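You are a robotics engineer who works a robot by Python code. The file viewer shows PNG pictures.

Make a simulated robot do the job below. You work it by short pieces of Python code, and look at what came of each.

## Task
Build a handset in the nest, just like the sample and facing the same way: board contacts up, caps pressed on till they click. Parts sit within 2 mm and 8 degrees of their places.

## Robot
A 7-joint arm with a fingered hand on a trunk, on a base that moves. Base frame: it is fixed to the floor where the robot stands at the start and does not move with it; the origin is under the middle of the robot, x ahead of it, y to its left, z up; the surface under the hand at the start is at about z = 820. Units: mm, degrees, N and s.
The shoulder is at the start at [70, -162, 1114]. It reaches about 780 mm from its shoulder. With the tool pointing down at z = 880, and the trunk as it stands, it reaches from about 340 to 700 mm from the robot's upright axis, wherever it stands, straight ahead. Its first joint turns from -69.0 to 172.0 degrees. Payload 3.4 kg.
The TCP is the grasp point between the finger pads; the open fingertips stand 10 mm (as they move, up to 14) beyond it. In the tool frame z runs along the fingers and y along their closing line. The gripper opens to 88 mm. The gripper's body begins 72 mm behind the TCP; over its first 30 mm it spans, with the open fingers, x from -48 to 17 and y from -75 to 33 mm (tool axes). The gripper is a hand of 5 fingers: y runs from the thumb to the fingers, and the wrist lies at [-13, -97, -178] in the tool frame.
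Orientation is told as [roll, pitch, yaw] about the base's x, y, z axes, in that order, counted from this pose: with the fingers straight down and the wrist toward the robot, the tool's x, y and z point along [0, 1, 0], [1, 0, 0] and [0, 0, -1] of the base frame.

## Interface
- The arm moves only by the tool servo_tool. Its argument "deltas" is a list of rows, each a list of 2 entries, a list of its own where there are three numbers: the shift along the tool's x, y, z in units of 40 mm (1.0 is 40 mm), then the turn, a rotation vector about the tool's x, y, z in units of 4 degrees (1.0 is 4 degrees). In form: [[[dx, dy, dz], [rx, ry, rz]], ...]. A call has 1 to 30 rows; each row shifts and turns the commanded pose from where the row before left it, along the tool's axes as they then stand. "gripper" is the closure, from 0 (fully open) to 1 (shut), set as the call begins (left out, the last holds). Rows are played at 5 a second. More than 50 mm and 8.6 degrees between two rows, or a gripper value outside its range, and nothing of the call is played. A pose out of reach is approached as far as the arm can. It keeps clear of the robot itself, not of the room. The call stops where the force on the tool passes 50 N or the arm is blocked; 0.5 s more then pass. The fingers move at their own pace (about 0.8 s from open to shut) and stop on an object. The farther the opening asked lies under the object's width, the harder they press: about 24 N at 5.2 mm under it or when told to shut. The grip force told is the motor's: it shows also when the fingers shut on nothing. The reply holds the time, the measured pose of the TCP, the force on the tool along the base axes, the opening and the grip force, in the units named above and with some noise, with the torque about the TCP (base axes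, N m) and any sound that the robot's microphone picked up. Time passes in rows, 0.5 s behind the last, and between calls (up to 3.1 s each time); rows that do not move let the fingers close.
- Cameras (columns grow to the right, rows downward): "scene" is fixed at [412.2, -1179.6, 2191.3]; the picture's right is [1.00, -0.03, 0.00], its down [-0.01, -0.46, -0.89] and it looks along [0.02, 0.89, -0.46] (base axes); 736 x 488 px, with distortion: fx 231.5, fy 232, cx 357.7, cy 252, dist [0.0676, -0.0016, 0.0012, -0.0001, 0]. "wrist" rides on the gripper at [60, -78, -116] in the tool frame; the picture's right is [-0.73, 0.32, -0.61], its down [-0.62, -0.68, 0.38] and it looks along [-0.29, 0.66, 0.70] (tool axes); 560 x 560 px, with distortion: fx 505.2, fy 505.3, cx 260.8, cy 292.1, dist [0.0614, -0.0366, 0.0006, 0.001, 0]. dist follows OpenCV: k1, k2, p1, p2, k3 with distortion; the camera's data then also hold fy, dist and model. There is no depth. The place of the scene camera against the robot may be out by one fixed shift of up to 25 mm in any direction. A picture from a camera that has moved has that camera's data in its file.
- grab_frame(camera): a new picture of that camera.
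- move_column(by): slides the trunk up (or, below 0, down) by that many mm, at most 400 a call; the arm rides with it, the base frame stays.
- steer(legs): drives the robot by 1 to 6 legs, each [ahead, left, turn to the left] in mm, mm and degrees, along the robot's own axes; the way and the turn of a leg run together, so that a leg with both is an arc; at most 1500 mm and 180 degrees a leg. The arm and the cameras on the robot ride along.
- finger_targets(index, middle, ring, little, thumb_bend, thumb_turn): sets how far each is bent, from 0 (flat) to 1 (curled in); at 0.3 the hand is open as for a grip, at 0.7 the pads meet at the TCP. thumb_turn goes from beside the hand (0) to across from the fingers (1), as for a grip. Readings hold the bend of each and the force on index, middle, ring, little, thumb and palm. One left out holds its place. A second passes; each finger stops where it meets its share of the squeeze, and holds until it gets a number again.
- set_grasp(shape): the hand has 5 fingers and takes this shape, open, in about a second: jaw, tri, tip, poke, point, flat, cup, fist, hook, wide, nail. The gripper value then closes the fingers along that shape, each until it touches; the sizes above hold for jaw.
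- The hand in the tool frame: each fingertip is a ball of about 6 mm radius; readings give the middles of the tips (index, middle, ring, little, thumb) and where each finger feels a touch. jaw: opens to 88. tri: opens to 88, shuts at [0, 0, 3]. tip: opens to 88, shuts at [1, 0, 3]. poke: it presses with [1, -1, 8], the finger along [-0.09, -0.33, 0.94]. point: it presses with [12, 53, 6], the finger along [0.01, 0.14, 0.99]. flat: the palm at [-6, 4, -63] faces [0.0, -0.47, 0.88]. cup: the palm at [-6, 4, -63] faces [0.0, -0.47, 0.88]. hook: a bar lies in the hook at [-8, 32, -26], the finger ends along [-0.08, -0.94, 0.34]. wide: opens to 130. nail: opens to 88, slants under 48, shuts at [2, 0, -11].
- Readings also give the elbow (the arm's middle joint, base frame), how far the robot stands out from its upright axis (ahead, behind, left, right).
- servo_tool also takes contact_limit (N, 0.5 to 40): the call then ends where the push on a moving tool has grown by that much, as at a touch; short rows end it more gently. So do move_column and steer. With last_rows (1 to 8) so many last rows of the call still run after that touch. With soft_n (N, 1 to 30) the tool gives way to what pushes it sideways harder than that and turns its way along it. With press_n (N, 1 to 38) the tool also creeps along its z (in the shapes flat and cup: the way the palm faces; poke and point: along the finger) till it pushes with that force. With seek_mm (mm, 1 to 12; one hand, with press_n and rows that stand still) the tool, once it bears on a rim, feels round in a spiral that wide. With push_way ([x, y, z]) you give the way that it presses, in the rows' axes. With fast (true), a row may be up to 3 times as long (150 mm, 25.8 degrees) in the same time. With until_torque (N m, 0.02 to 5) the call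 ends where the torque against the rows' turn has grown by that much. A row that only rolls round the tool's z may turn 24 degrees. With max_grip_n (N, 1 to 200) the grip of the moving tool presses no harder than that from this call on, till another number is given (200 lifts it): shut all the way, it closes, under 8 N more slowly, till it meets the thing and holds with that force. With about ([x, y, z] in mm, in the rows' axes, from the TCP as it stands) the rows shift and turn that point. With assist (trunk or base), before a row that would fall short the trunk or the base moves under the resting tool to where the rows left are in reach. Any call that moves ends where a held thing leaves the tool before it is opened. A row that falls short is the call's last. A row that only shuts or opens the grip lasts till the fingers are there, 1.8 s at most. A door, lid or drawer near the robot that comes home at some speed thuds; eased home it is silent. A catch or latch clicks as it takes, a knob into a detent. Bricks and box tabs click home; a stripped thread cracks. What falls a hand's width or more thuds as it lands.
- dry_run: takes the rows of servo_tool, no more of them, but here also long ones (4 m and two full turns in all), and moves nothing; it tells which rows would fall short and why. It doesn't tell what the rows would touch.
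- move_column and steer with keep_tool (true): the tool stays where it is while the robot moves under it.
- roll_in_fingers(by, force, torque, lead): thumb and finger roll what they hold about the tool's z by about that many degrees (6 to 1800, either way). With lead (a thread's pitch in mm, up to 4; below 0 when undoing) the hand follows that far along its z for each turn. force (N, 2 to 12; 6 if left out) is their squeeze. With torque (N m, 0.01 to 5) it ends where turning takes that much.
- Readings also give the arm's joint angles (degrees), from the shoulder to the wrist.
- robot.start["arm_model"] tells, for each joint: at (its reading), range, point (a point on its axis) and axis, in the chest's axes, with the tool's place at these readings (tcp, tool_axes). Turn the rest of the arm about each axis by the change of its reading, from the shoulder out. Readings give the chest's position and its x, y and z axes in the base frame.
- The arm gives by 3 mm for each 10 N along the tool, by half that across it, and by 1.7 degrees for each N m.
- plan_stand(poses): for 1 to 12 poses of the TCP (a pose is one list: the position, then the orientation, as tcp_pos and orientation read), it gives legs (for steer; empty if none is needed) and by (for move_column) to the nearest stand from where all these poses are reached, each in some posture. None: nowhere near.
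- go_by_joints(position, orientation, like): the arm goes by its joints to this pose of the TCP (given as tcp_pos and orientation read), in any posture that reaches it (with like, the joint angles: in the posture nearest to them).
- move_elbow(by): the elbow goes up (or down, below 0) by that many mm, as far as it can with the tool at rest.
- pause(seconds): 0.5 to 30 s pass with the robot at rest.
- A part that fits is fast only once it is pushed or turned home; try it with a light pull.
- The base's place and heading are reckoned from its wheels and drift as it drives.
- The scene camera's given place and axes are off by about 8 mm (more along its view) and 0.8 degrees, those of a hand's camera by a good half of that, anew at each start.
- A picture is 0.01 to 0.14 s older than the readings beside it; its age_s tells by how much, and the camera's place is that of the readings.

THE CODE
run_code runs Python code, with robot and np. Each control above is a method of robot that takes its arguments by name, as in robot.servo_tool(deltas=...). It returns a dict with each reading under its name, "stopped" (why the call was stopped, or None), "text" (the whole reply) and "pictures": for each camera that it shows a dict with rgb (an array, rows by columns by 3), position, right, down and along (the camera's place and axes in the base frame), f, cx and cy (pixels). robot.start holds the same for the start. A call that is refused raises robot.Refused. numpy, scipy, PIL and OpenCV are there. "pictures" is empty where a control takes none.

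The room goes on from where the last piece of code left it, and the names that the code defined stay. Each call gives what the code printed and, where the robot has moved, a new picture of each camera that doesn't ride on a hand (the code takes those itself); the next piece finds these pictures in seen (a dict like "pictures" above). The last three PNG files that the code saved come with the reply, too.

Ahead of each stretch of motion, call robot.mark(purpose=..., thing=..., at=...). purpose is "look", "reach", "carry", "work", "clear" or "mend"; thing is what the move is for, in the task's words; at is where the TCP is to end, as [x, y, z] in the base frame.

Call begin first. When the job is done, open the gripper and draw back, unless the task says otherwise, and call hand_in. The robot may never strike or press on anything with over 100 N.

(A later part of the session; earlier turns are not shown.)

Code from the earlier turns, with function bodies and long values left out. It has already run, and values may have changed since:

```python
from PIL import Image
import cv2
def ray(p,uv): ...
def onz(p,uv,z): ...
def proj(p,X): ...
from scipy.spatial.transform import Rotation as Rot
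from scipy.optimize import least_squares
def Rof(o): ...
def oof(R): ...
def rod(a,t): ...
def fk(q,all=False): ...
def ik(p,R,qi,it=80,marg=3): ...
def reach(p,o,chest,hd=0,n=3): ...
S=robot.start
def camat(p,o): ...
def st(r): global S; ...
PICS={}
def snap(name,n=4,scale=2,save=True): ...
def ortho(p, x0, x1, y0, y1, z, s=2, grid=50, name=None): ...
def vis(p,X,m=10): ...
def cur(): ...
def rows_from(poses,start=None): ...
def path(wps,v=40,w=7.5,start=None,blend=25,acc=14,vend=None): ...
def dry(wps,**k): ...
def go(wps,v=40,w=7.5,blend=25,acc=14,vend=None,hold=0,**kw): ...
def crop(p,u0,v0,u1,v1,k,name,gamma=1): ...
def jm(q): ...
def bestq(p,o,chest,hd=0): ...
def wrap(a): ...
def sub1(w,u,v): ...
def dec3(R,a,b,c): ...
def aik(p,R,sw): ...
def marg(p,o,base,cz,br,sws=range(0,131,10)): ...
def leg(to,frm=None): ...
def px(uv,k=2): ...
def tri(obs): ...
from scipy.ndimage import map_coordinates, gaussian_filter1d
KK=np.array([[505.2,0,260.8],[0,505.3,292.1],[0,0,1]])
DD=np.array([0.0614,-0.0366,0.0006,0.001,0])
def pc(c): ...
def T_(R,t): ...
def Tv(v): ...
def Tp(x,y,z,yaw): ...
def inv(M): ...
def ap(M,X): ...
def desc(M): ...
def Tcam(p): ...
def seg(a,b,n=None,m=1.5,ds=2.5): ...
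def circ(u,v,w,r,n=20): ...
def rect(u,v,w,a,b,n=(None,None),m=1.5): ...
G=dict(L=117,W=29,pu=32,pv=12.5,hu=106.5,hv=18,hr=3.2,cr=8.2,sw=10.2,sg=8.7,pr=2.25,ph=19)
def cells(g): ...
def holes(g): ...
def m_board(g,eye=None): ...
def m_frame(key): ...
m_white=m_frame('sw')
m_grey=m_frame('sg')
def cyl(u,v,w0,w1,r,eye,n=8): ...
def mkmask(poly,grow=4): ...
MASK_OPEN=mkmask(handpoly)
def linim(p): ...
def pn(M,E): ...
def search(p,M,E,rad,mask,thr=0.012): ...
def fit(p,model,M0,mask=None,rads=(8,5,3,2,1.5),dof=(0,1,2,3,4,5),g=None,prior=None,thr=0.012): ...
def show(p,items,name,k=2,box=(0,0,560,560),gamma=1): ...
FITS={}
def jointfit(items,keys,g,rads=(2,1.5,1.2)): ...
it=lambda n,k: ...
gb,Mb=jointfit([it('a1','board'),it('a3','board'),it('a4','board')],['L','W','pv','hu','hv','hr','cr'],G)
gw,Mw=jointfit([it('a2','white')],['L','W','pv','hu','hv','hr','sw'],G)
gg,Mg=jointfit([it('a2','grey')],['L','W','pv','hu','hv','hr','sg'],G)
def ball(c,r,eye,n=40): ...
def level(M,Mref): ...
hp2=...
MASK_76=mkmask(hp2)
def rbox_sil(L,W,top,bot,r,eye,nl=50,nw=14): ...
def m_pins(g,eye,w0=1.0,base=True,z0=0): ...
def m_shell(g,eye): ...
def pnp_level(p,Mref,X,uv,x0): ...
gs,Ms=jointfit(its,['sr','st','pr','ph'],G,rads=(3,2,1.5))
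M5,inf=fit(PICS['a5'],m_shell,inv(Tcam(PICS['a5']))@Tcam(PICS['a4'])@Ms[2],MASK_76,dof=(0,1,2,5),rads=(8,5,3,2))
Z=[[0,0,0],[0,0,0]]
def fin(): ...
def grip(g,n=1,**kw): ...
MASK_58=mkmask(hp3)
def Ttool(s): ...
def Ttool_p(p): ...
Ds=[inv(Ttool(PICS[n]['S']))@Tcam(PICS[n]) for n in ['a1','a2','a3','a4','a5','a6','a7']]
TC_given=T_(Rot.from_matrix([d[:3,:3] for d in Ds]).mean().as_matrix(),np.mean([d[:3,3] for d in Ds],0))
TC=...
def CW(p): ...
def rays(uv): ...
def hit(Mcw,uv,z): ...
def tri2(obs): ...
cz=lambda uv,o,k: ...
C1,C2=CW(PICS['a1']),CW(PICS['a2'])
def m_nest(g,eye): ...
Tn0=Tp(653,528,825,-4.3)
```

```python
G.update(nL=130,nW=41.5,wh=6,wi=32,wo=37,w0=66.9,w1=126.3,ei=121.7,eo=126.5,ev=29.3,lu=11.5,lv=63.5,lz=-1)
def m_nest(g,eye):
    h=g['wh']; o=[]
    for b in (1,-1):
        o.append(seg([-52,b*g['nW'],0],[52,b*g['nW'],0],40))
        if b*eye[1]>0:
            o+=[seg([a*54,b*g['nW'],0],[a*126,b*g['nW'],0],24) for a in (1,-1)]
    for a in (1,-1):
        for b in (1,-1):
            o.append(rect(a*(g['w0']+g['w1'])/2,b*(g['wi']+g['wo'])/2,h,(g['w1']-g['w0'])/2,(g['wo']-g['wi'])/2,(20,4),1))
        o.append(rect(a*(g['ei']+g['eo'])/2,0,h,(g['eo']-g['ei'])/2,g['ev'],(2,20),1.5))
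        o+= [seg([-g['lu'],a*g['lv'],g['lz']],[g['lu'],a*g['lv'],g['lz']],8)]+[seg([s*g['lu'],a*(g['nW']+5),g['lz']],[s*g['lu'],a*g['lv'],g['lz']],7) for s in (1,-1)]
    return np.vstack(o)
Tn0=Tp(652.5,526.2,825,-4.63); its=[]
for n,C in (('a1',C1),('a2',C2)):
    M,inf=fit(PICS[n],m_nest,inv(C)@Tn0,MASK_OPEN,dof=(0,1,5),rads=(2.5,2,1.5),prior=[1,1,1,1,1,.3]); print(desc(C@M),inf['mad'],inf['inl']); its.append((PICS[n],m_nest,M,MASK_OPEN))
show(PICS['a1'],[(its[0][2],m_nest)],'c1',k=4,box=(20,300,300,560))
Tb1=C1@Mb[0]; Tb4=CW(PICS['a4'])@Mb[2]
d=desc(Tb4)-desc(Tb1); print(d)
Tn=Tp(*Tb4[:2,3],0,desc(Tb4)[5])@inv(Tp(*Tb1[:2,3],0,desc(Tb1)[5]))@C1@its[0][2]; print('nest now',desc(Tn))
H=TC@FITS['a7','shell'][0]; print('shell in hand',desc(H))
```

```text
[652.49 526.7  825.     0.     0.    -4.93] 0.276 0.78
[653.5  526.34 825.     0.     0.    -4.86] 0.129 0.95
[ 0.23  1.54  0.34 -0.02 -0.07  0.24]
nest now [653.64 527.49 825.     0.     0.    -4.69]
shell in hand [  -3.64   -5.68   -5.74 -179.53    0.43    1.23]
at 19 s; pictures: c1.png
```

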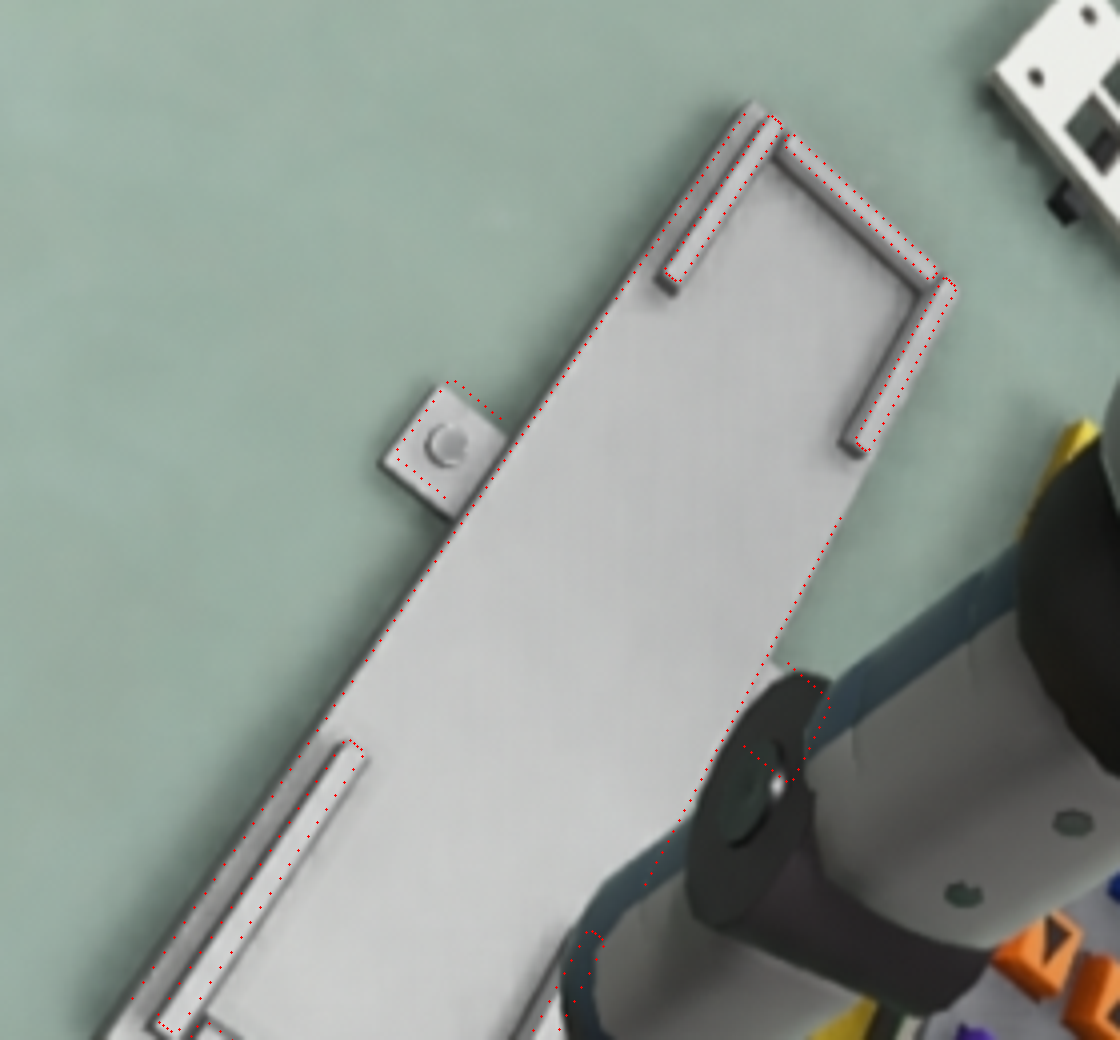

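```python
def pose_of(T): return (T[:3,3].copy(),oof(T[:3,:3]))
Tgoal=Tn@Tp(0,0,14,180)@inv(H); print(pose_of(Tgoal))
def held_mask(Mcam,base,th=14,grow=4):
    m=base.astype(np.uint8).copy()
    for w in np.linspace(0,-th,4):
        E=rect(0,0,w,G['L'],G['W'],(80,20),0); c=ap(Mcam,E[:,:3]); c=c[c[:,2]>30]; uv=pc(c); uv=uv[(np.abs(c[:,:2]/c[:,2:])<1.2).all(1)]
        mm=np.zeros((560,560),np.uint8); cv2.fillPoly(mm,[cv2.convexHull(uv.round().astype(np.int32))],1); m|=cv2.dilate(mm,np.ones((2*grow+1,)*2,np.uint8))
    return m>0
MH=held_mask(FITS['a7','shell'][0],MASK_58)
tiles=[]
for off in ([0,0,30],[85,0,60],[85,20,60],[60,15,45],[90,-60,70],[100,-30,70]):
    T=Tn@Tp(*off,0)@inv(Tn)@Tgoal; M=inv(T@TC)@Tn; E=m_nest(G,inv(M)[:3,3]); uv=pc(ap(M,E[:,:3]))
    im=np.full((560,560,3),255,np.uint8); im[MH]=170
    for u,v in uv:
        if 0<=u<560 and 0<=v<560: cv2.circle(im,(int(u),int(v)),2,(255,0,0),-1)
    cv2.putText(im,str(off),(300,30),0,.8,(0,0,0),2); cv2.rectangle(im,(0,0),(559,559),(0,0,0),1); tiles.append(im)
Image.fromarray(np.vstack([np.hstack(tiles[:3]),np.hstack(tiles[3:])])).resize((1200,800)).save('c1.png')
```

```text
(array([650.39700596, 533.42302401, 833.28091796]), array([-0.44353628, -0.46187519, 86.54425479]))
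at 19 s; pictures: c1.png
```

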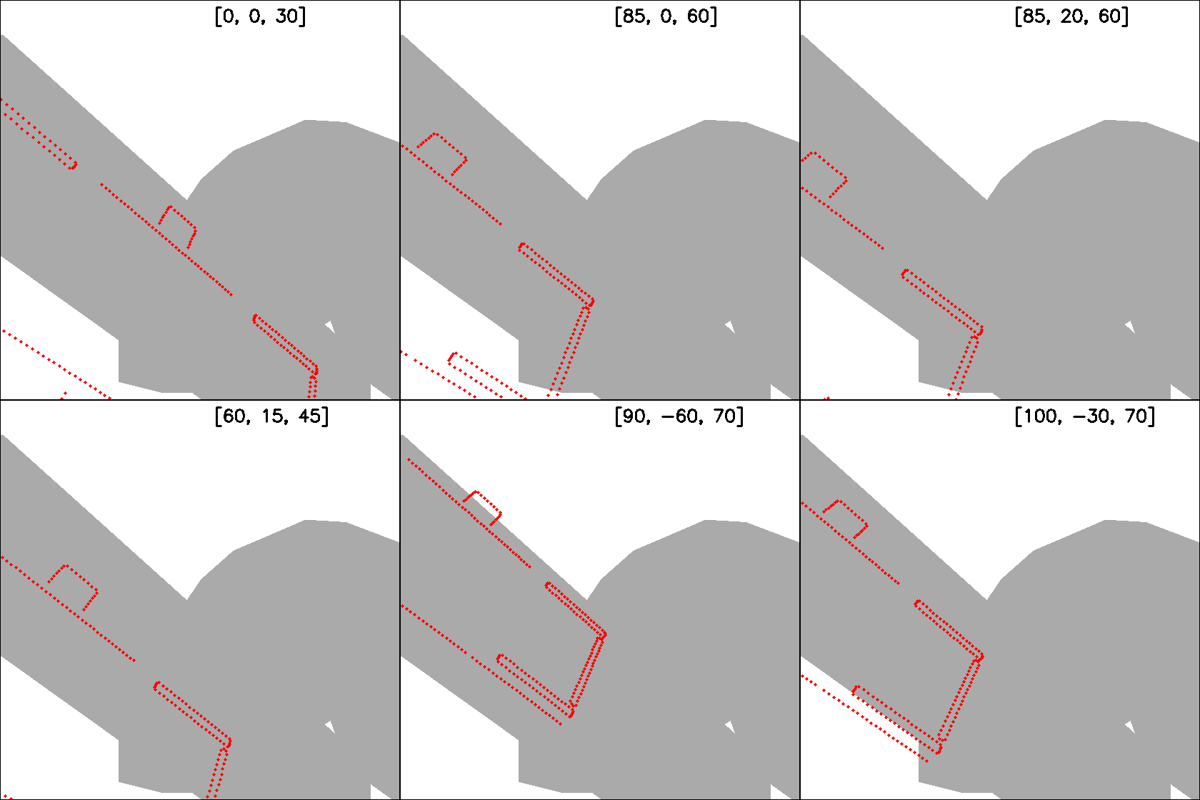

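```python
def offs(T,off,Tref=None):
    Tref=Tn if Tref is None else Tref
    return Tref@Tp(*off,0)@inv(Tref)@T
p0,R_=cur()
pv,ov=pose_of(offs(Tgoal,[108,-10,62]))
wps=[(p0+[0,0,55],oof(R_)),((p0+pv)/2*[1,1,0]+[0,0,915],(oof(R_)+ov)/2),(pv,ov)]
print(dry(wps))
robot.mark(purpose='carry',thing='back shell',at=pose_of(Tgoal)[0].tolist())
go(wps,acc=10); fin()
snap('b1',n=1);
```

```text
(16, 'every row is in reach\nfingertips at the last pose, as now bent (base frame): [[755.0, 541.0, 892.0], [769.0, 540.0, 892.0], [783.0, 539.0, 894.0], [795.0, 536.0, 905.0], [755.0, 475.0, 892.0]]')
{'time': 23.2, 'stopped': None, 'tcp_pos': [757.9, 513.3, 895.1], 'orientation': [-0.3, -0.8, 86.7], 'force': [-0.1, 0.4, -0.8], 'opening': 50.1, 'gripper_force': 17.9, 'robot x, y, heading': [182.3, 722.8, 28.4], 'joint angles': [96.1, 86.2, -105.3, 75.3, 130.1, -70.2, -79.3]}
tips [[4.9, 26.5, 3.4], [-10.7, 26.3, 2.8], [-23.2, 26.8, -0.1], [-36.6, 22.6, -10.1], [0.4, -38.0, 2.0]] ff [9.1, 5.5, 3.2, 0.5, 18.2, 0.1] tq [-0.01, -0.04, 0.01]
at 23 s; pictures: scene, b1.png
```

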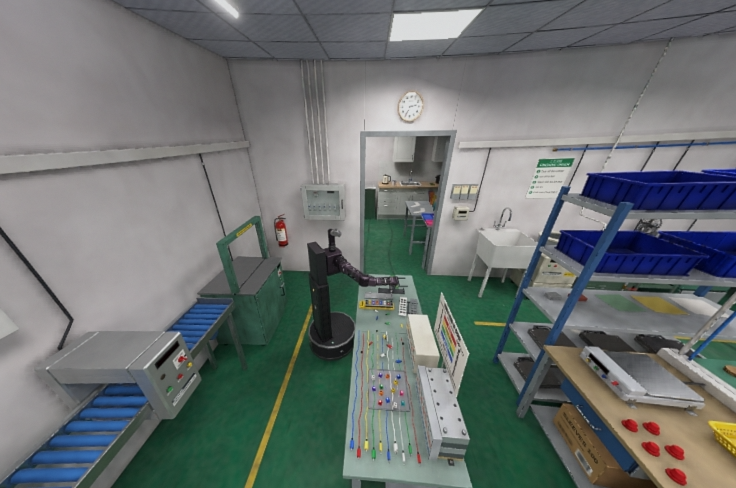

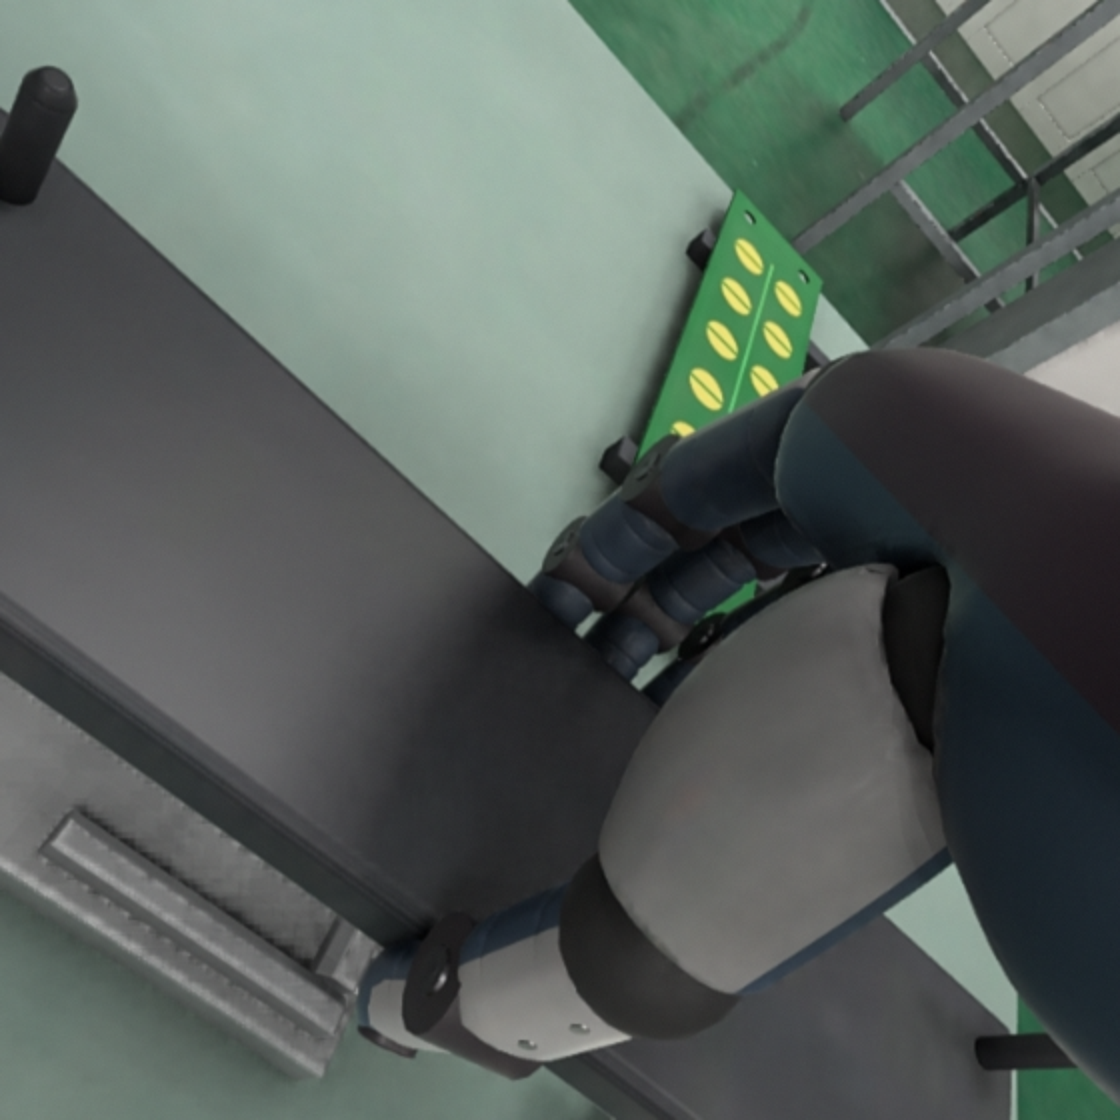

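```python
p=PICS['b1']; C=CW(p)
Mh,inf=fit(p,m_shell,FITS['a7','shell'][0],MASK_58,rads=(8,5,3,2),prior=[5,5,5,1,1,3]); print('in hand',desc(TC@Mh),inf['mad'],inf['inl'])
MH=held_mask(Mh,MASK_58,grow=2)
Mbb,inf=fit(p,m_board,inv(C)@Tb4,MH,rads=(6,4,3,2,1.5)); print('board',desc(C@Mbb),desc(Tb4),inf['mad'],inf['inl'],inf['n'])
Mn,inf=fit(p,m_nest,inv(C)@Tn,MH,dof=(0,1,2,5),rads=(6,4,3,2),prior=[3,3,2,1,1,.3],thr=.005); print('nest',desc(C@Mn),desc(Tn),inf['mad'],inf['inl'],inf['n'])
show(p,[(Mh,m_shell),(Mbb,m_board),(inv(C)@Tn,m_nest)],'c1',gamma=.8)
show(p,[(Mn,m_nest)],'c2',k=6,box=(0,370,210,560))
```

```text
in hand [  -4.17   -4.81   -5.42 -179.61    1.34    1.08] 0.088 0.89
board [830.31 747.41 830.58   0.12  -0.11  88.25] [832.32 745.57 830.78  -0.14  -0.12  88.1 ] 0.125 0.96 241
nest [655.84 533.12 804.56  -0.     0.    -4.37] [653.64 527.49 825.     0.     0.    -4.69] 0.31 0.79 66
at 23 s; pictures: c1.png, c2.png
```

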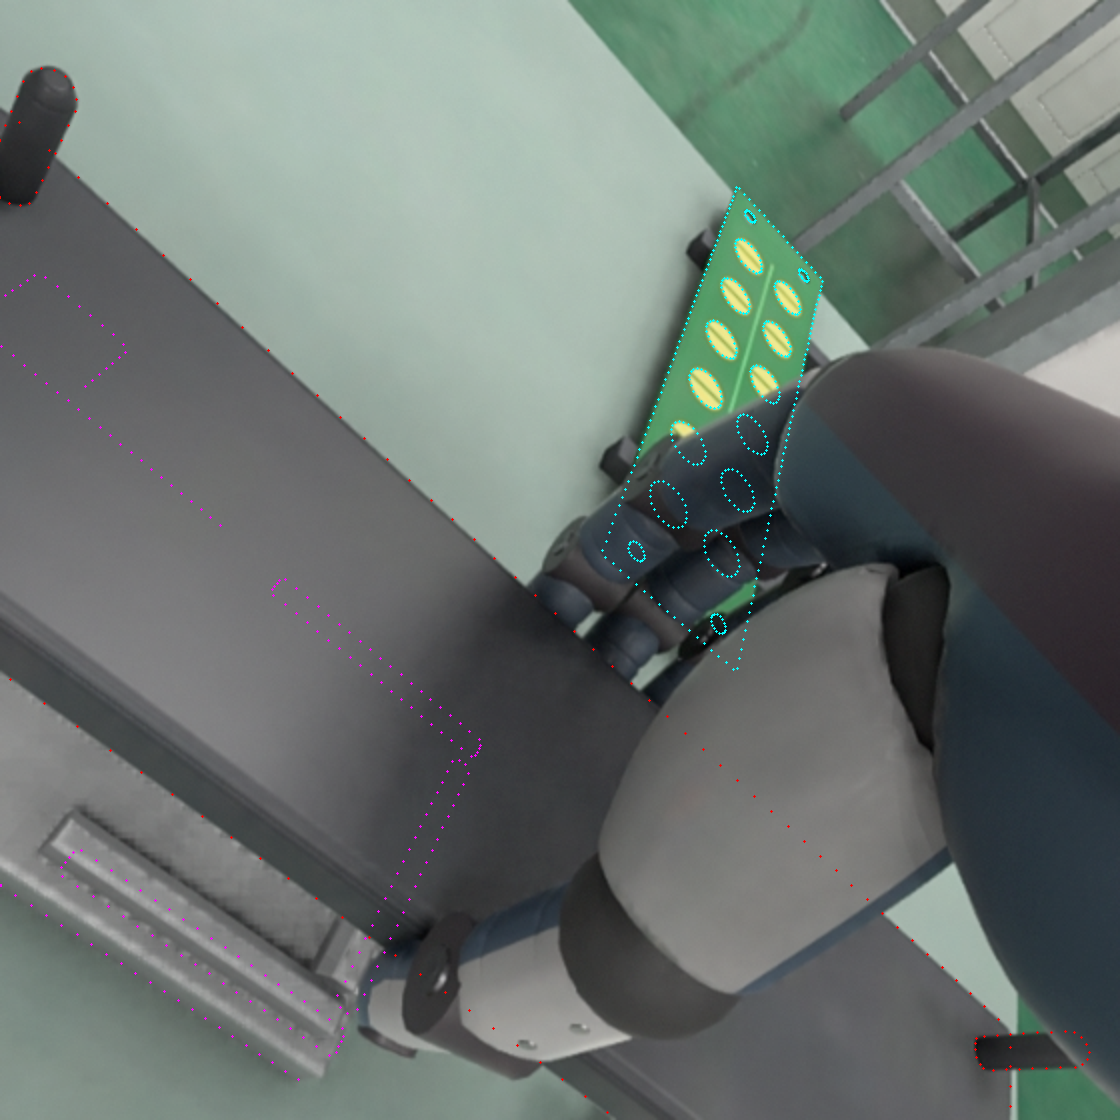

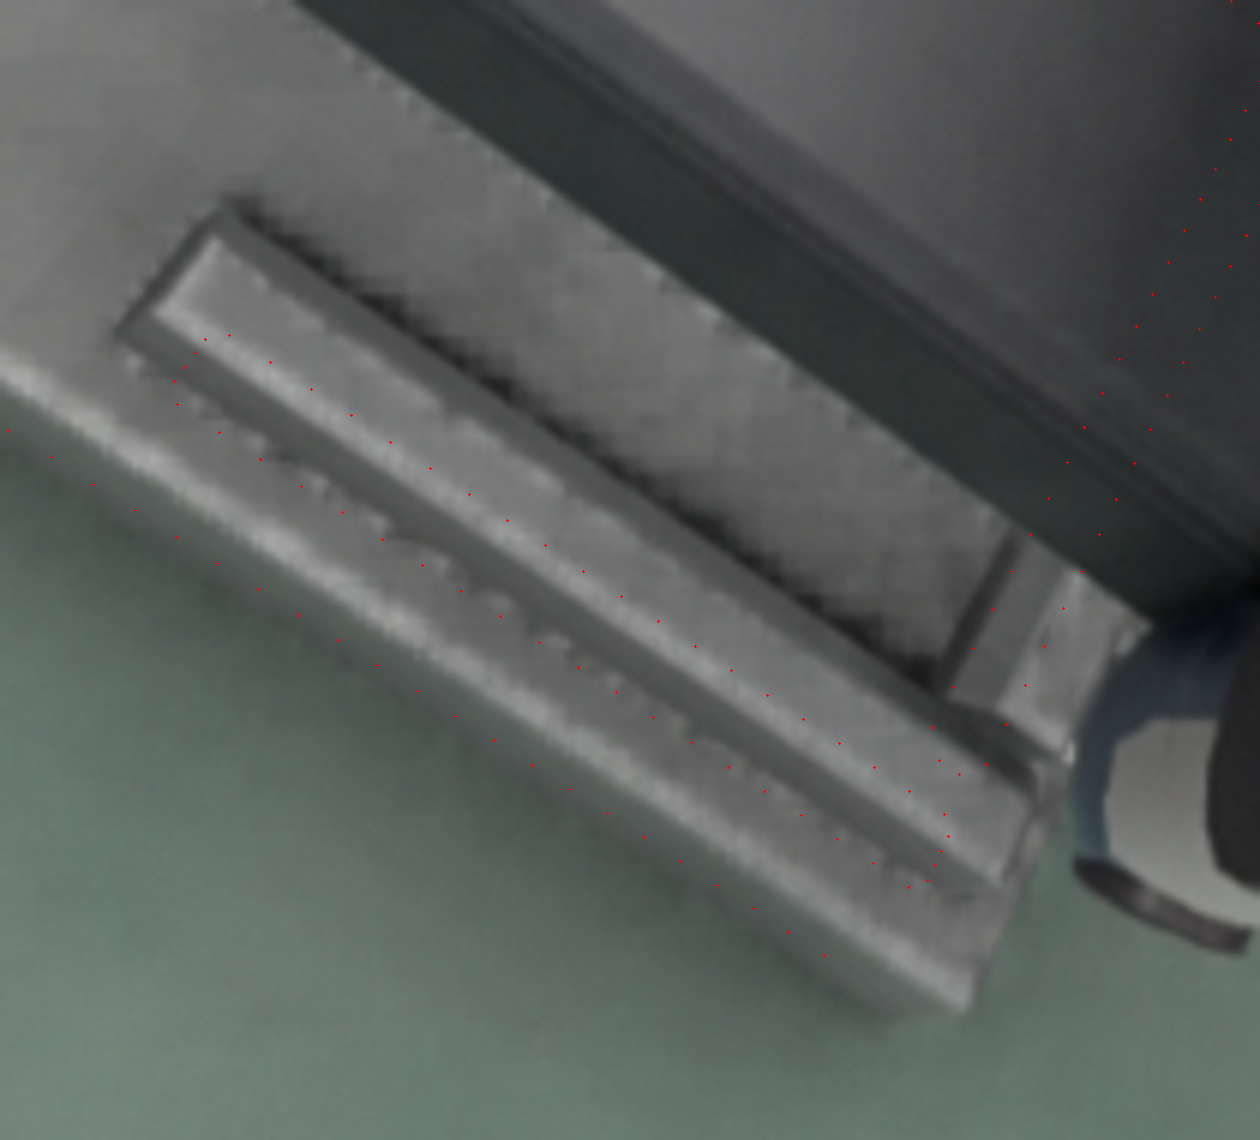

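```python
cb=[cz(u,(0,370),6) for u in [(215,237),(153,312),(1037,805),(1000,885)]]
print(ap(inv(Tn),hit(C,cb,831)).round(1), ap(inv(Tn),hit(C,[cz((968,1010),(0,370),6),cz((115,335),(0,370),6)],825)).round(1))
# white frame seen in a1 and a4, grey in a3/a4
Tw=C2@Mw[0]; Tg=C2@Mg[0]
D1A=Tn@inv(C1@its[0][2])
Mw1,inf1=fit(PICS['a1'],m_white,inv(C1)@Tw,MASK_OPEN,rads=(4,3,2,1.5),prior=[3,3,3,.3,.3,.3]); print('white a1',desc(C1@Mw1),inf1['mad'],inf1['n'],desc(Tw))
Mg4,inf4=fit(PICS['a4'],m_grey,inv(CW(PICS['a4']))@D1A@Tg,mkmask(hp2),rads=(4,3,2,1.5),prior=[3,3,3,.3,.3,.3]); print('grey a4',desc(CW(PICS['a4'])@Mg4),inf4['mad'],inf4['n'],desc(D1A@Tg))
OBS=[]  # picture, stand, object, edge points
def addobs(n,stand,obj,mod,M,mask,rad=1.5):
    p=PICS[n]; E=mod(G,inv(M)[:3,3]); ok,q,nn=search(p,M,E,rad,mask); r=((pc(ap(M,E[:,:3]))-q)*nn).sum(1); ok&=np.abs(r)<.7
    OBS.append((n,stand,obj,E[ok,:3],q[ok],nn[ok]))
def addpts(n,stand,obj,X,uv,w=1.):
    X=np.array(X,float); uv=np.array(uv,float); OBS.append((n,stand,obj,np.vstack([X,X]),np.vstack([uv,uv]),w*np.repeat(np.eye(2),len(X),0)))
addobs('a1',0,'board',m_board,Mb[0],MASK_OPEN); addobs('a3',1,'board',m_board,Mb[1],MASK_OPEN); addobs('a4',1,'board',m_board,Mb[2],MASK_OPEN); addobs('b1',1,'board',m_board,Mbb,MH)
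addobs('a1',0,'shell',m_shell,Ms[0],MASK_OPEN); addobs('a3',1,'shell',m_shell,Ms[1],MASK_OPEN); addobs('a4',1,'shell',m_shell,Ms[2],MASK_OPEN); addobs('a5',1,'shell',m_shell,M5,MASK_76); addobs('a6',1,'shell',m_shell,FITS['a6','shell'][0],MASK_76)
addobs('a2',0,'white',m_white,Mw[0],MASK_OPEN); addobs('a1',0,'white',m_white,Mw1,MASK_OPEN); addobs('a2',0,'grey',m_grey,Mg[0],MASK_OPEN); addobs('a4',1,'grey',m_grey,Mg4,mkmask(hp2))
def walls(g): return {'s_in':[g['w0'],-g['wi'],6],'s_out':[g['w0'],-g['wo'],6],'e_in':[g['w1'],-g['wi'],6],'e_out':[g['w1'],-g['wo'],6]}
w=walls(G)
addpts('b1',1,'nest',[w['s_in'],w['s_out'],w['e_in'],w['e_out']],cb,2)
mir=lambda X,a,b:[X[0]*a,X[1]*b,X[2]]
addpts('a1',0,'nest',[w['s_in'],w['s_out'],mir(w['s_out'],1,-1),mir(w['s_in'],1,-1),mir(w['e_out'],1,-1),mir(w['s_out'],-1,-1),mir(w['s_in'],-1,-1),mir(w['e_out'],-1,-1)],
   [cz(u,(170,315),10) for u in [(638,955),(672,984),(158,530),(200,560),(425,140)]]+[cz(u,(30,460),10) for u in [(775,250),(820,288),(288,965)]],2)
addpts('a2',0,'nest',[w['s_in'],w['s_out'],w['e_in']],[cz(u,(0,130),6) for u in [(204,551),(235,567),(345,252)]],2)
def bundle(OBS,objs,TC0,stands=2,verbose=True):
    pn_=sorted({o[0] for o in OBS}); on=list(objs); TT={n:Ttool_p(PICS[n]) for n in pn_}
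    def un(x):
        TCx=Tv(x[:6])@TC0; k=6
        O={n:objs[n]@Tp(*x[k+4*i:k+4*i+4]) for i,n in enumerate(on)}; k+=4*len(on)
        St=[np.eye(4)]*stands
        for s in range(stands):
            if s!=1: St[s]=Tp(650,500,0,0)@Tp(x[k],x[k+1],0,x[k+2])@Tp(-650,-500,0,0); k+=3
        P={n:x[k+6*i:k+6*i+6] for i,n in enumerate(pn_)}
        return TCx,O,St,P
    def f(x):
        TCx,O,St,P=un(x); r=[x[:3]/4,x[3:6]/.5]
        for n,s,o,X,q,nn in OBS:
            M=inv(St[s]@TT[n]@Tv(P[n])@TCx)@O[o]; r.append(((pc(ap(M,X))-q)*nn).sum(1)/.5)
        r+=[P[n]/[.6,.6,.6,.1,.1,.1] for n in pn_]
        return np.concatenate(r)
    o=least_squares(f,np.zeros(6+4*len(on)+3*(stands-1)+6*len(pn_))); TCx,O,St,P=un(o.x)
    cov=np.linalg.inv(o.jac.T@o.jac)
    print('dTC',o.x[:6].round(2),'+-',np.sqrt(np.diag(cov))[:6].round(2),'rms',np.sqrt(np.mean(o.fun**2)).round(2))
    for n in on: print(n,desc(O[n]))
    for n in pn_: print(n,P[n].round(2))
    return TCx,O,St,P
fl=lambda T:Tp(*T[:3,3],desc(T)[5])
objs=dict(board=fl(Tb4),shell=fl(CW(PICS['a4'])@Ms[2]),white=fl(D1A@Tw),grey=fl(D1A@Tg),nest=fl(Tn))
TCx,O,St,P=bundle(OBS,objs,TC); print(desc(St[0]))
print('in hand',desc(TCx@Mh),desc(TCx@FITS['a7','shell'][0]))
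```

```text
[[ 63.3 -28.7   6. ]
 [ 63.2 -33.8   6. ]
 [124.1 -28.8   6. ]
 [124.2 -33.8   6. ]] [[128.5 -38.8  -0. ]
 [ 62.9 -34.   -0. ]]
white a1 [843.87 376.26 834.94   0.03  -0.02  76.03] 0.101 135 [845.59 374.25 834.11   0.13   0.03  76.07]
grey a4 [933.78 355.84 832.47   0.01  -0.04  76.36] 0.081 198 [934.51 354.73 832.51   0.02  -0.03  76.37]
dTC [-0.16 -1.54  0.34 -0.03 -0.16  0.09] +- [0.51 0.7  3.99 0.06 0.05 0.18] rms 0.39
board [830.59 745.01 830.2    0.     0.    88.12]
shell [920.51 742.08 842.69   0.     0.    88.12]
white [844.58 376.47 834.69   0.     0.    76.38]
grey [932.1  355.19 832.72   0.     0.    76.4 ]
nest [650.15 527.94 827.96   0.     0.    -4.63]
a1 [ 0.53 -0.18  0.01 -0.11 -0.06  0.07]
a2 [-0.44  0.35 -0.6   0.02  0.09 -0.05]
a3 [ 0.31 -0.6  -0.65  0.    0.03 -0.05]
a4 [-0.13 -0.4  -0.24 -0.    0.08 -0.09]
a5 [-0.12  0.2  -0.26  0.01 -0.   -0.04]
a6 [ 0.06  0.62  0.83  0.09 -0.12  0.22]
b1 [-0.22 -0.02  0.92 -0.01 -0.03 -0.05]
[ 2.58 -1.26  0.    0.    0.    0.27]
in hand [  -4.31   -6.35   -5.08 -179.64    1.19    1.16] [  -3.78   -7.22   -5.4  -179.56    0.28    1.32]
at 23 s; pictures: none, as the robot has not moved
```

```python
TC=TCx; Tn=O['nest']; H=TC@Mh
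def goT(Ts,Tnow,v=40,w=7.5,blend=25,acc=14,vend=None,hold=0,**kw):
    start=(Tnow[:3,3].copy(),Tnow[:3,:3].copy())
    wps=[pose_of(T) if isinstance(T,np.ndarray) else T for T in Ts]
    rows=rows_from(path(wps,v=v,w=w,blend=blend,acc=acc,vend=vend,start=start),start)+[Z]*hold
    while rows:
        r=robot.servo_tool(deltas=rows[:30],**kw); rows=rows[30:]
        if r['stopped']: break
    return st(r)
Tgoal=Tn@Tp(0,0,14,180)@inv(H); print(pose_of(Tgoal))
Tnow=Ttool_p(PICS['b1'])@Tv(P['b1'])
goT([offs(Tgoal,[20,0,35]),offs(Tgoal,[0,0,16])],Tnow,v=30,acc=10,vend=5)
p=snap('b2',n=1); C=CW(p)
Mh2,inf=fit(p,m_shell,Mh,MASK_58,rads=(3,2),prior=[5,5,5,1,1,3]); print('in hand',desc(TC@Mh2),inf['mad'],inf['inl'])
print('shell in nest frame',desc(inv(Tn)@C@Mh2))
show(p,[(Mh2,m_shell),(inv(C)@Tn,m_nest)],'c1',gamma=.8)
```

```text
(array([646.34571517, 534.56939819, 836.82906263]), array([-1.19530997, -0.33767006, 86.52650305]))
{'time': 25.2, 'stopped': None, 'tcp_pos': [645.9, 534.6, 854.1], 'orientation': [-1.1, -0.3, 86.6], 'force': [1.1, -0.4, -1.5], 'opening': 50.1, 'gripper_force': 18.1, 'robot x, y, heading': [182.3, 722.8, 28.4], 'joint angles': [94.5, 104.0, -109.1, 108.8, 118.5, -56.1, -67.4]}
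in hand [  -3.91   -6.42   -4.93 -179.68    1.22    1.27] 0.111 0.9
shell in nest frame [ -0.57  -0.67  30.81   0.08  -0.16 179.93]
at 25 s; pictures: scene, b2.png, c1.png
```

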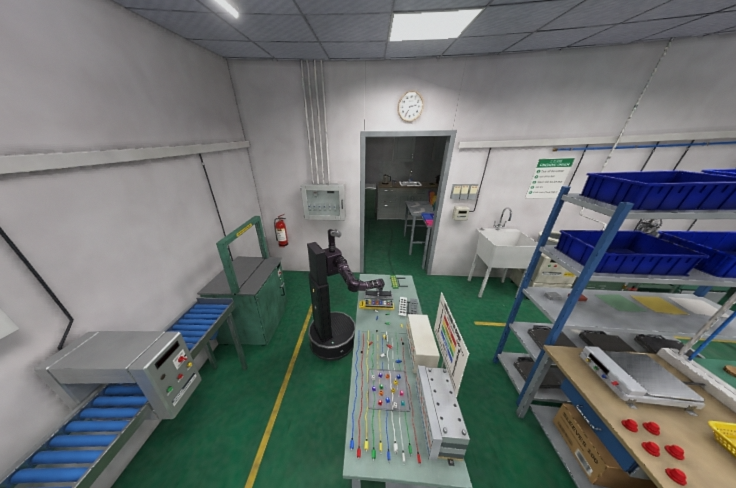

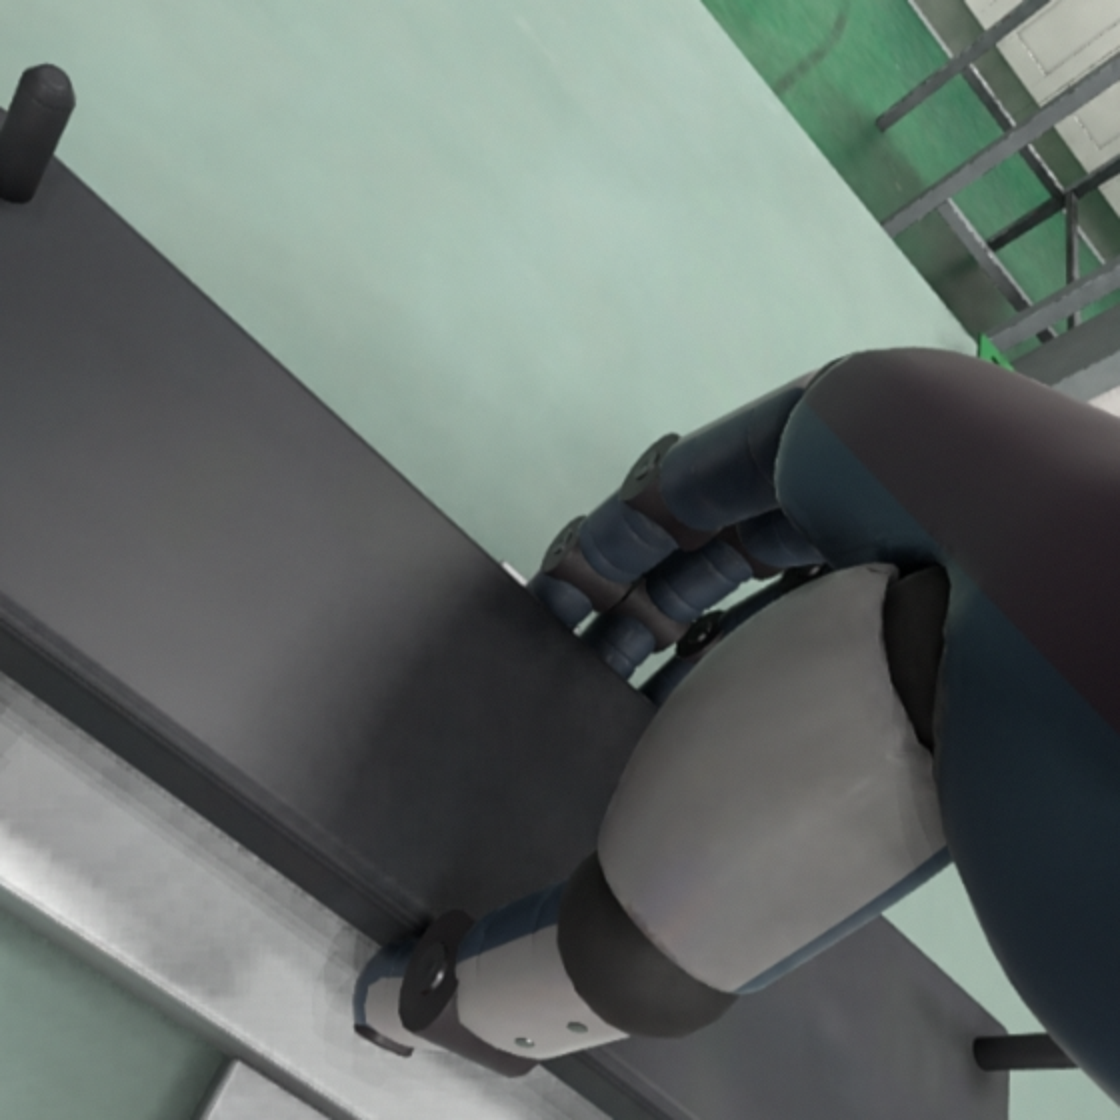

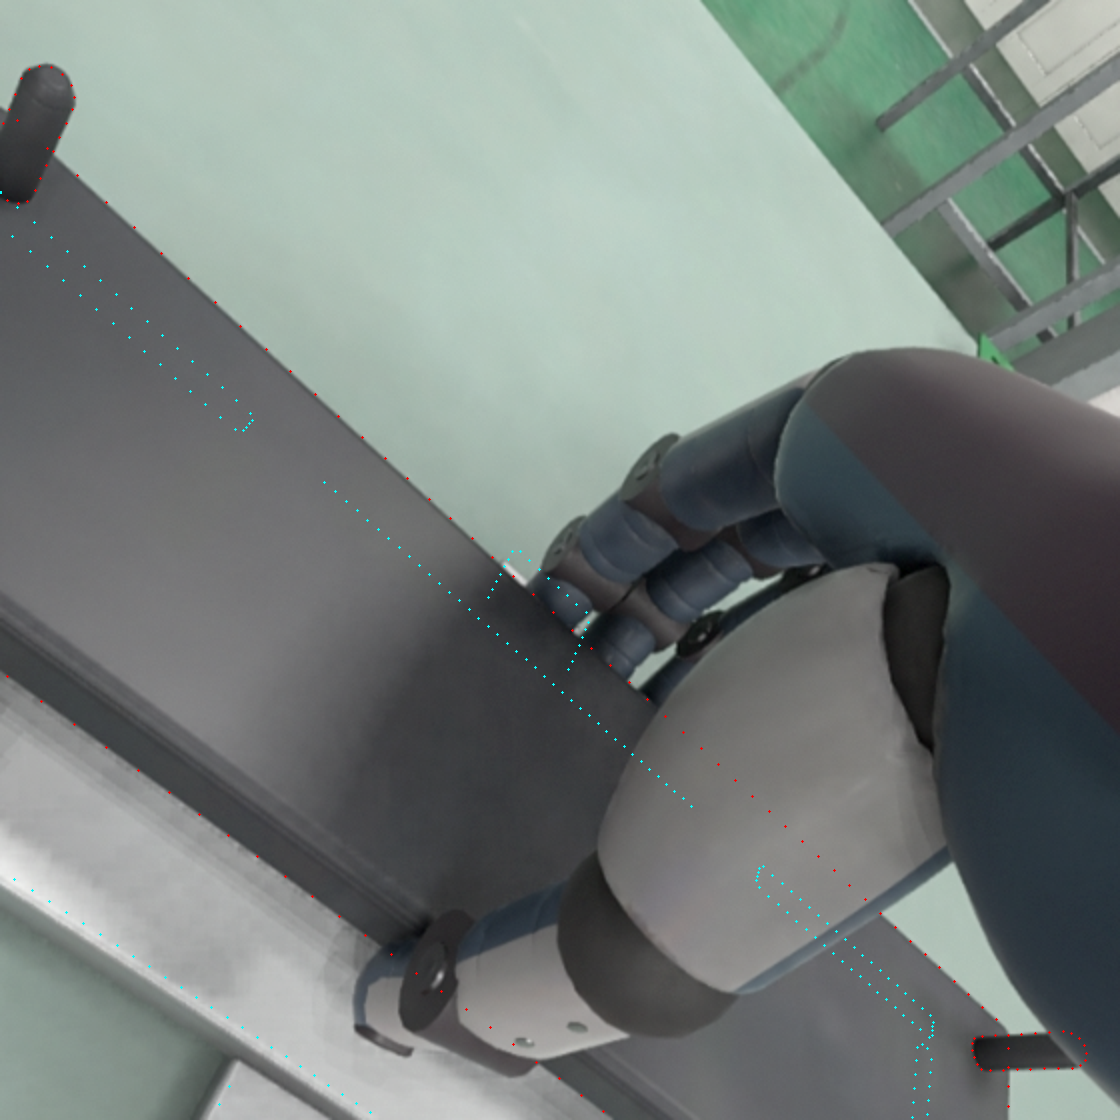

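```python
def prof(p,Cw,Tref,u,vs,w):
    X=np.array([[uu,v,w] for v in vs for uu in u]); uv=pc(ap(inv(Cw)@Tref,X))
    return map_coordinates(p['rgb'].astype(float).mean(2),[uv[:,1],uv[:,0]],order=1).reshape(len(vs),-1).mean(1)
vs=np.arange(-46,-37,.5); Cb1=Ttool_p(PICS['b1'])@Tv(P['b1'])@TC
print(vs)
print(prof(PICS['b1'],Cb1,Tn,np.arange(70,110,1.),vs,0).round())
print(prof(PICS['b2'],C,Tn,np.arange(-40,-30,1.),vs,0).round())
print(prof(PICS['b2'],C,Tn,np.arange(-10,5,1.),vs,0).round())
print(ap(inv(Tn),hit(C,px([(235,1060),(203,1117),(509,563)]),824)).round(1))
```

```text
[-46.  -45.5 -45.  -44.5 -44.  -43.5 -43.  -42.5 -42.  -41.5 -41.  -40.5 -40.  -39.5 -39.  -38.5 -38.  -37.5]
[ 80.  78.  76.  77.  81.  85.  89.  99. 126. 144. 140. 121. 107. 104. 102. 101. 100.  95.]
[ 92.  88.  89.  97. 105. 109. 137. 189. 199. 193. 185. 181. 177. 172. 169. 168. 167. 163.]
[132. 137. 104.  73.  82.  90. 126. 178. 193. 190. 185. 184. 184. 184. 182. 180. 181. 180.]
[[-11.4 -44.3  -4. ]
 [-11.6 -51.9  -4. ]
 [ -9.9  61.8  -4. ]]
at 25 s; pictures: none, as the robot has not moved
```

```python
def rel(ds,rot=None,**kw):
    "world-axis steps"
    R=cur()[1]; rows=[[(R.T@np.array(d,float)/40).tolist(),[0,0,0]] for d in ds]
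    return st(robot.servo_tool(deltas=rows,**kw))
rel([[0,0,-4.5]]*2+[[0,0,-2.5]]*2+[[0,0,-1.2]]*4,contact_limit=4); fin()
p=snap('b3',n=1); C=CW(p)
Mh3,inf=fit(p,m_shell,Mh2,MASK_58,rads=(4,3,2),prior=[5,5,5,1,1,3]); print('in hand',desc(TC@Mh3),inf['mad'],inf['inl'])
print('shell in nest frame',desc(inv(Tn)@C@Mh3))
```

```text
{'time': 26.8, 'stopped': "stopped in row 6: the force on the tool changed by as much as was asked; the commanded pose now lies on the row's line, as far along as the tool got", 'tcp_pos': [647.9, 536.1, 841.8], 'orientation': [-1.1, -0.3, 86.5], 'force': [-1.4, -2.2, -0.5], 'opening': 50.9, 'gripper_force': 17.4, 'robot x, y, heading': [182.3, 722.8, 28.4], 'joint angles': [93.5, 103.0, -111.1, 108.0, 119.0, -53.5, -68.9]}
tips [[4.7, 26.2, 2.9], [-9.5, 26.1, 2.9], [-22.7, 26.2, 0.2], [-35.5, 22.4, -9.5], [1.3, -39.0, 2.4]] ff [9.2, 4.7, 2.5, 0.0, 18.6, 0.1] tq [-0.02, 0.06, -0.03]
in hand [ -3.83  -6.83  -4.69 179.55   2.58   1.76] 0.083 0.96
shell in nest frame [  0.22   0.81  18.68  -0.78  -1.51 179.42]
at 27 s; pictures: scene, b3.png
```

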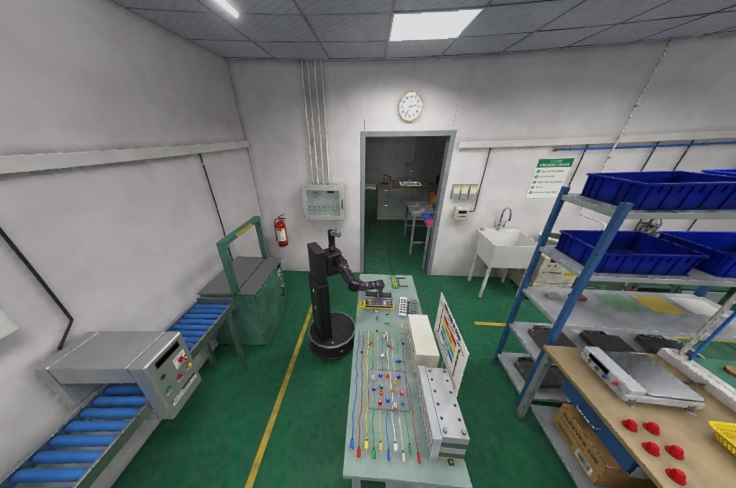

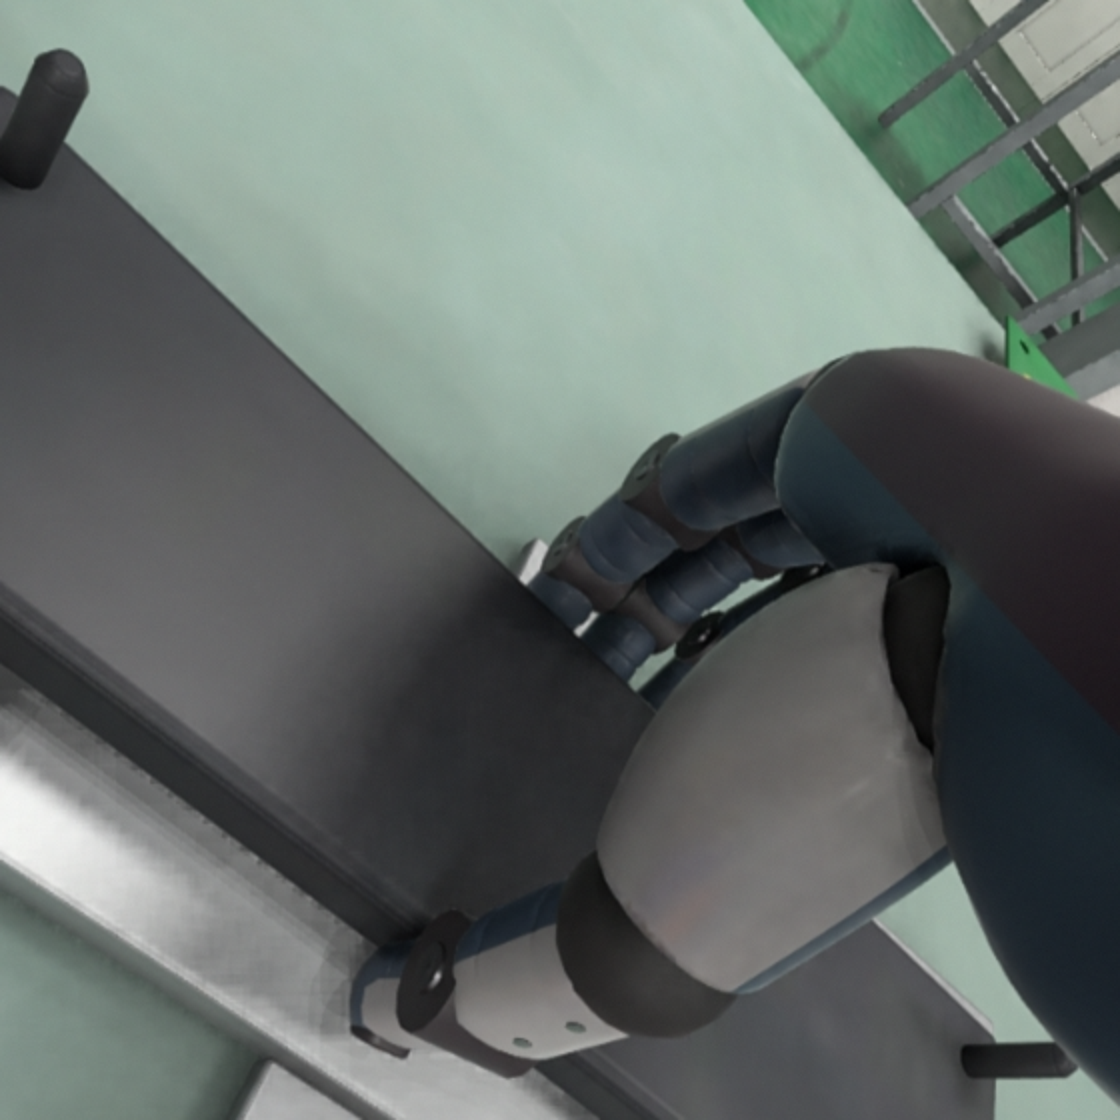

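```python
print(prof(PICS['b3'],C,Tn,np.arange(-40,-30,1.),vs,0).round())
print(prof(PICS['b3'],C,Tn,np.arange(-10,5,1.),vs,0).round())
print(ap(inv(Tn),hit(C,px([(272,1062),(238,1117),(537,538)]),824)).round(1))
print(S['text'])
show(p,[(Mh3,m_shell),(inv(C)@Tn,m_nest)],'c1',k=7,box=(400,420,560,560),gamma=.8)
```

```text
[102.  97.  91.  87.  91.  99. 106. 109. 139. 180. 192. 186. 183. 182. 182. 183. 183. 184.]
[100. 110. 119. 125.  79.  69.  82.  90. 129. 176. 188. 180. 174. 172. 169. 163. 156. 152.]
[[-10.5 -43.2  -4. ]
 [-11.2 -50.4  -4. ]
 [-10.8  62.7  -4. ]]
time: 26.8
tcp_pos: [647.9, 536.1, 841.8]
orientation: [-1.1, -0.3, 86.5]
force: [-1.4, -2.2, -0.5]
ft_torque: [-0.02, 0.06, -0.03]
opening: 50.9
gripper_force: 17.4
shape: jaw
bend: [0.52, 0.52, 0.52, 0.57, 0.44, 0.99]
finger forces: [9.2, 4.7, 2.5, 0.0, 18.6, 0.1]
fingertips: [[4.7, 26.2, 2.9], [-9.5, 26.1, 2.9], [-22.7, 26.2, 0.2], [-35.5, 22.4, -9.5], [1.3, -39.0, 2.4]]
touch: [[4.9, 23.0, 3.0], [-9.1, 22.6, 2.5], [-23.2, 22.3, 0.2], -, [1.2, -35.5, 1.9]]
joint angles: [93.5, 103.0, -111.1, 108.0, 119.0, -53.5, -68.9]
elbow: [427.6, 321.8, 1098.6]
joints allow a turn about the tool's z of: [110.0, -50.0]
trunk travel left (down, up): [-597.0, 343.0]
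robot x, y, heading: [182.3, 722.8, 28.4]
stands out: [380.0, 261.0, 261.0, 542.0]
chest position: [183.3, 719.7, 1111.3]
chest axes: [[0.8806, 0.4738, 0.0005], [-0.4738, 0.8806, 0.0029], [0.001, -0.0028, 1.0]]
stopped in row 6: the force on the tool changed by as much as was asked; the commanded pose now lies on the row's line, as far along as the tool got
at 27 s; pictures: c1.png
```

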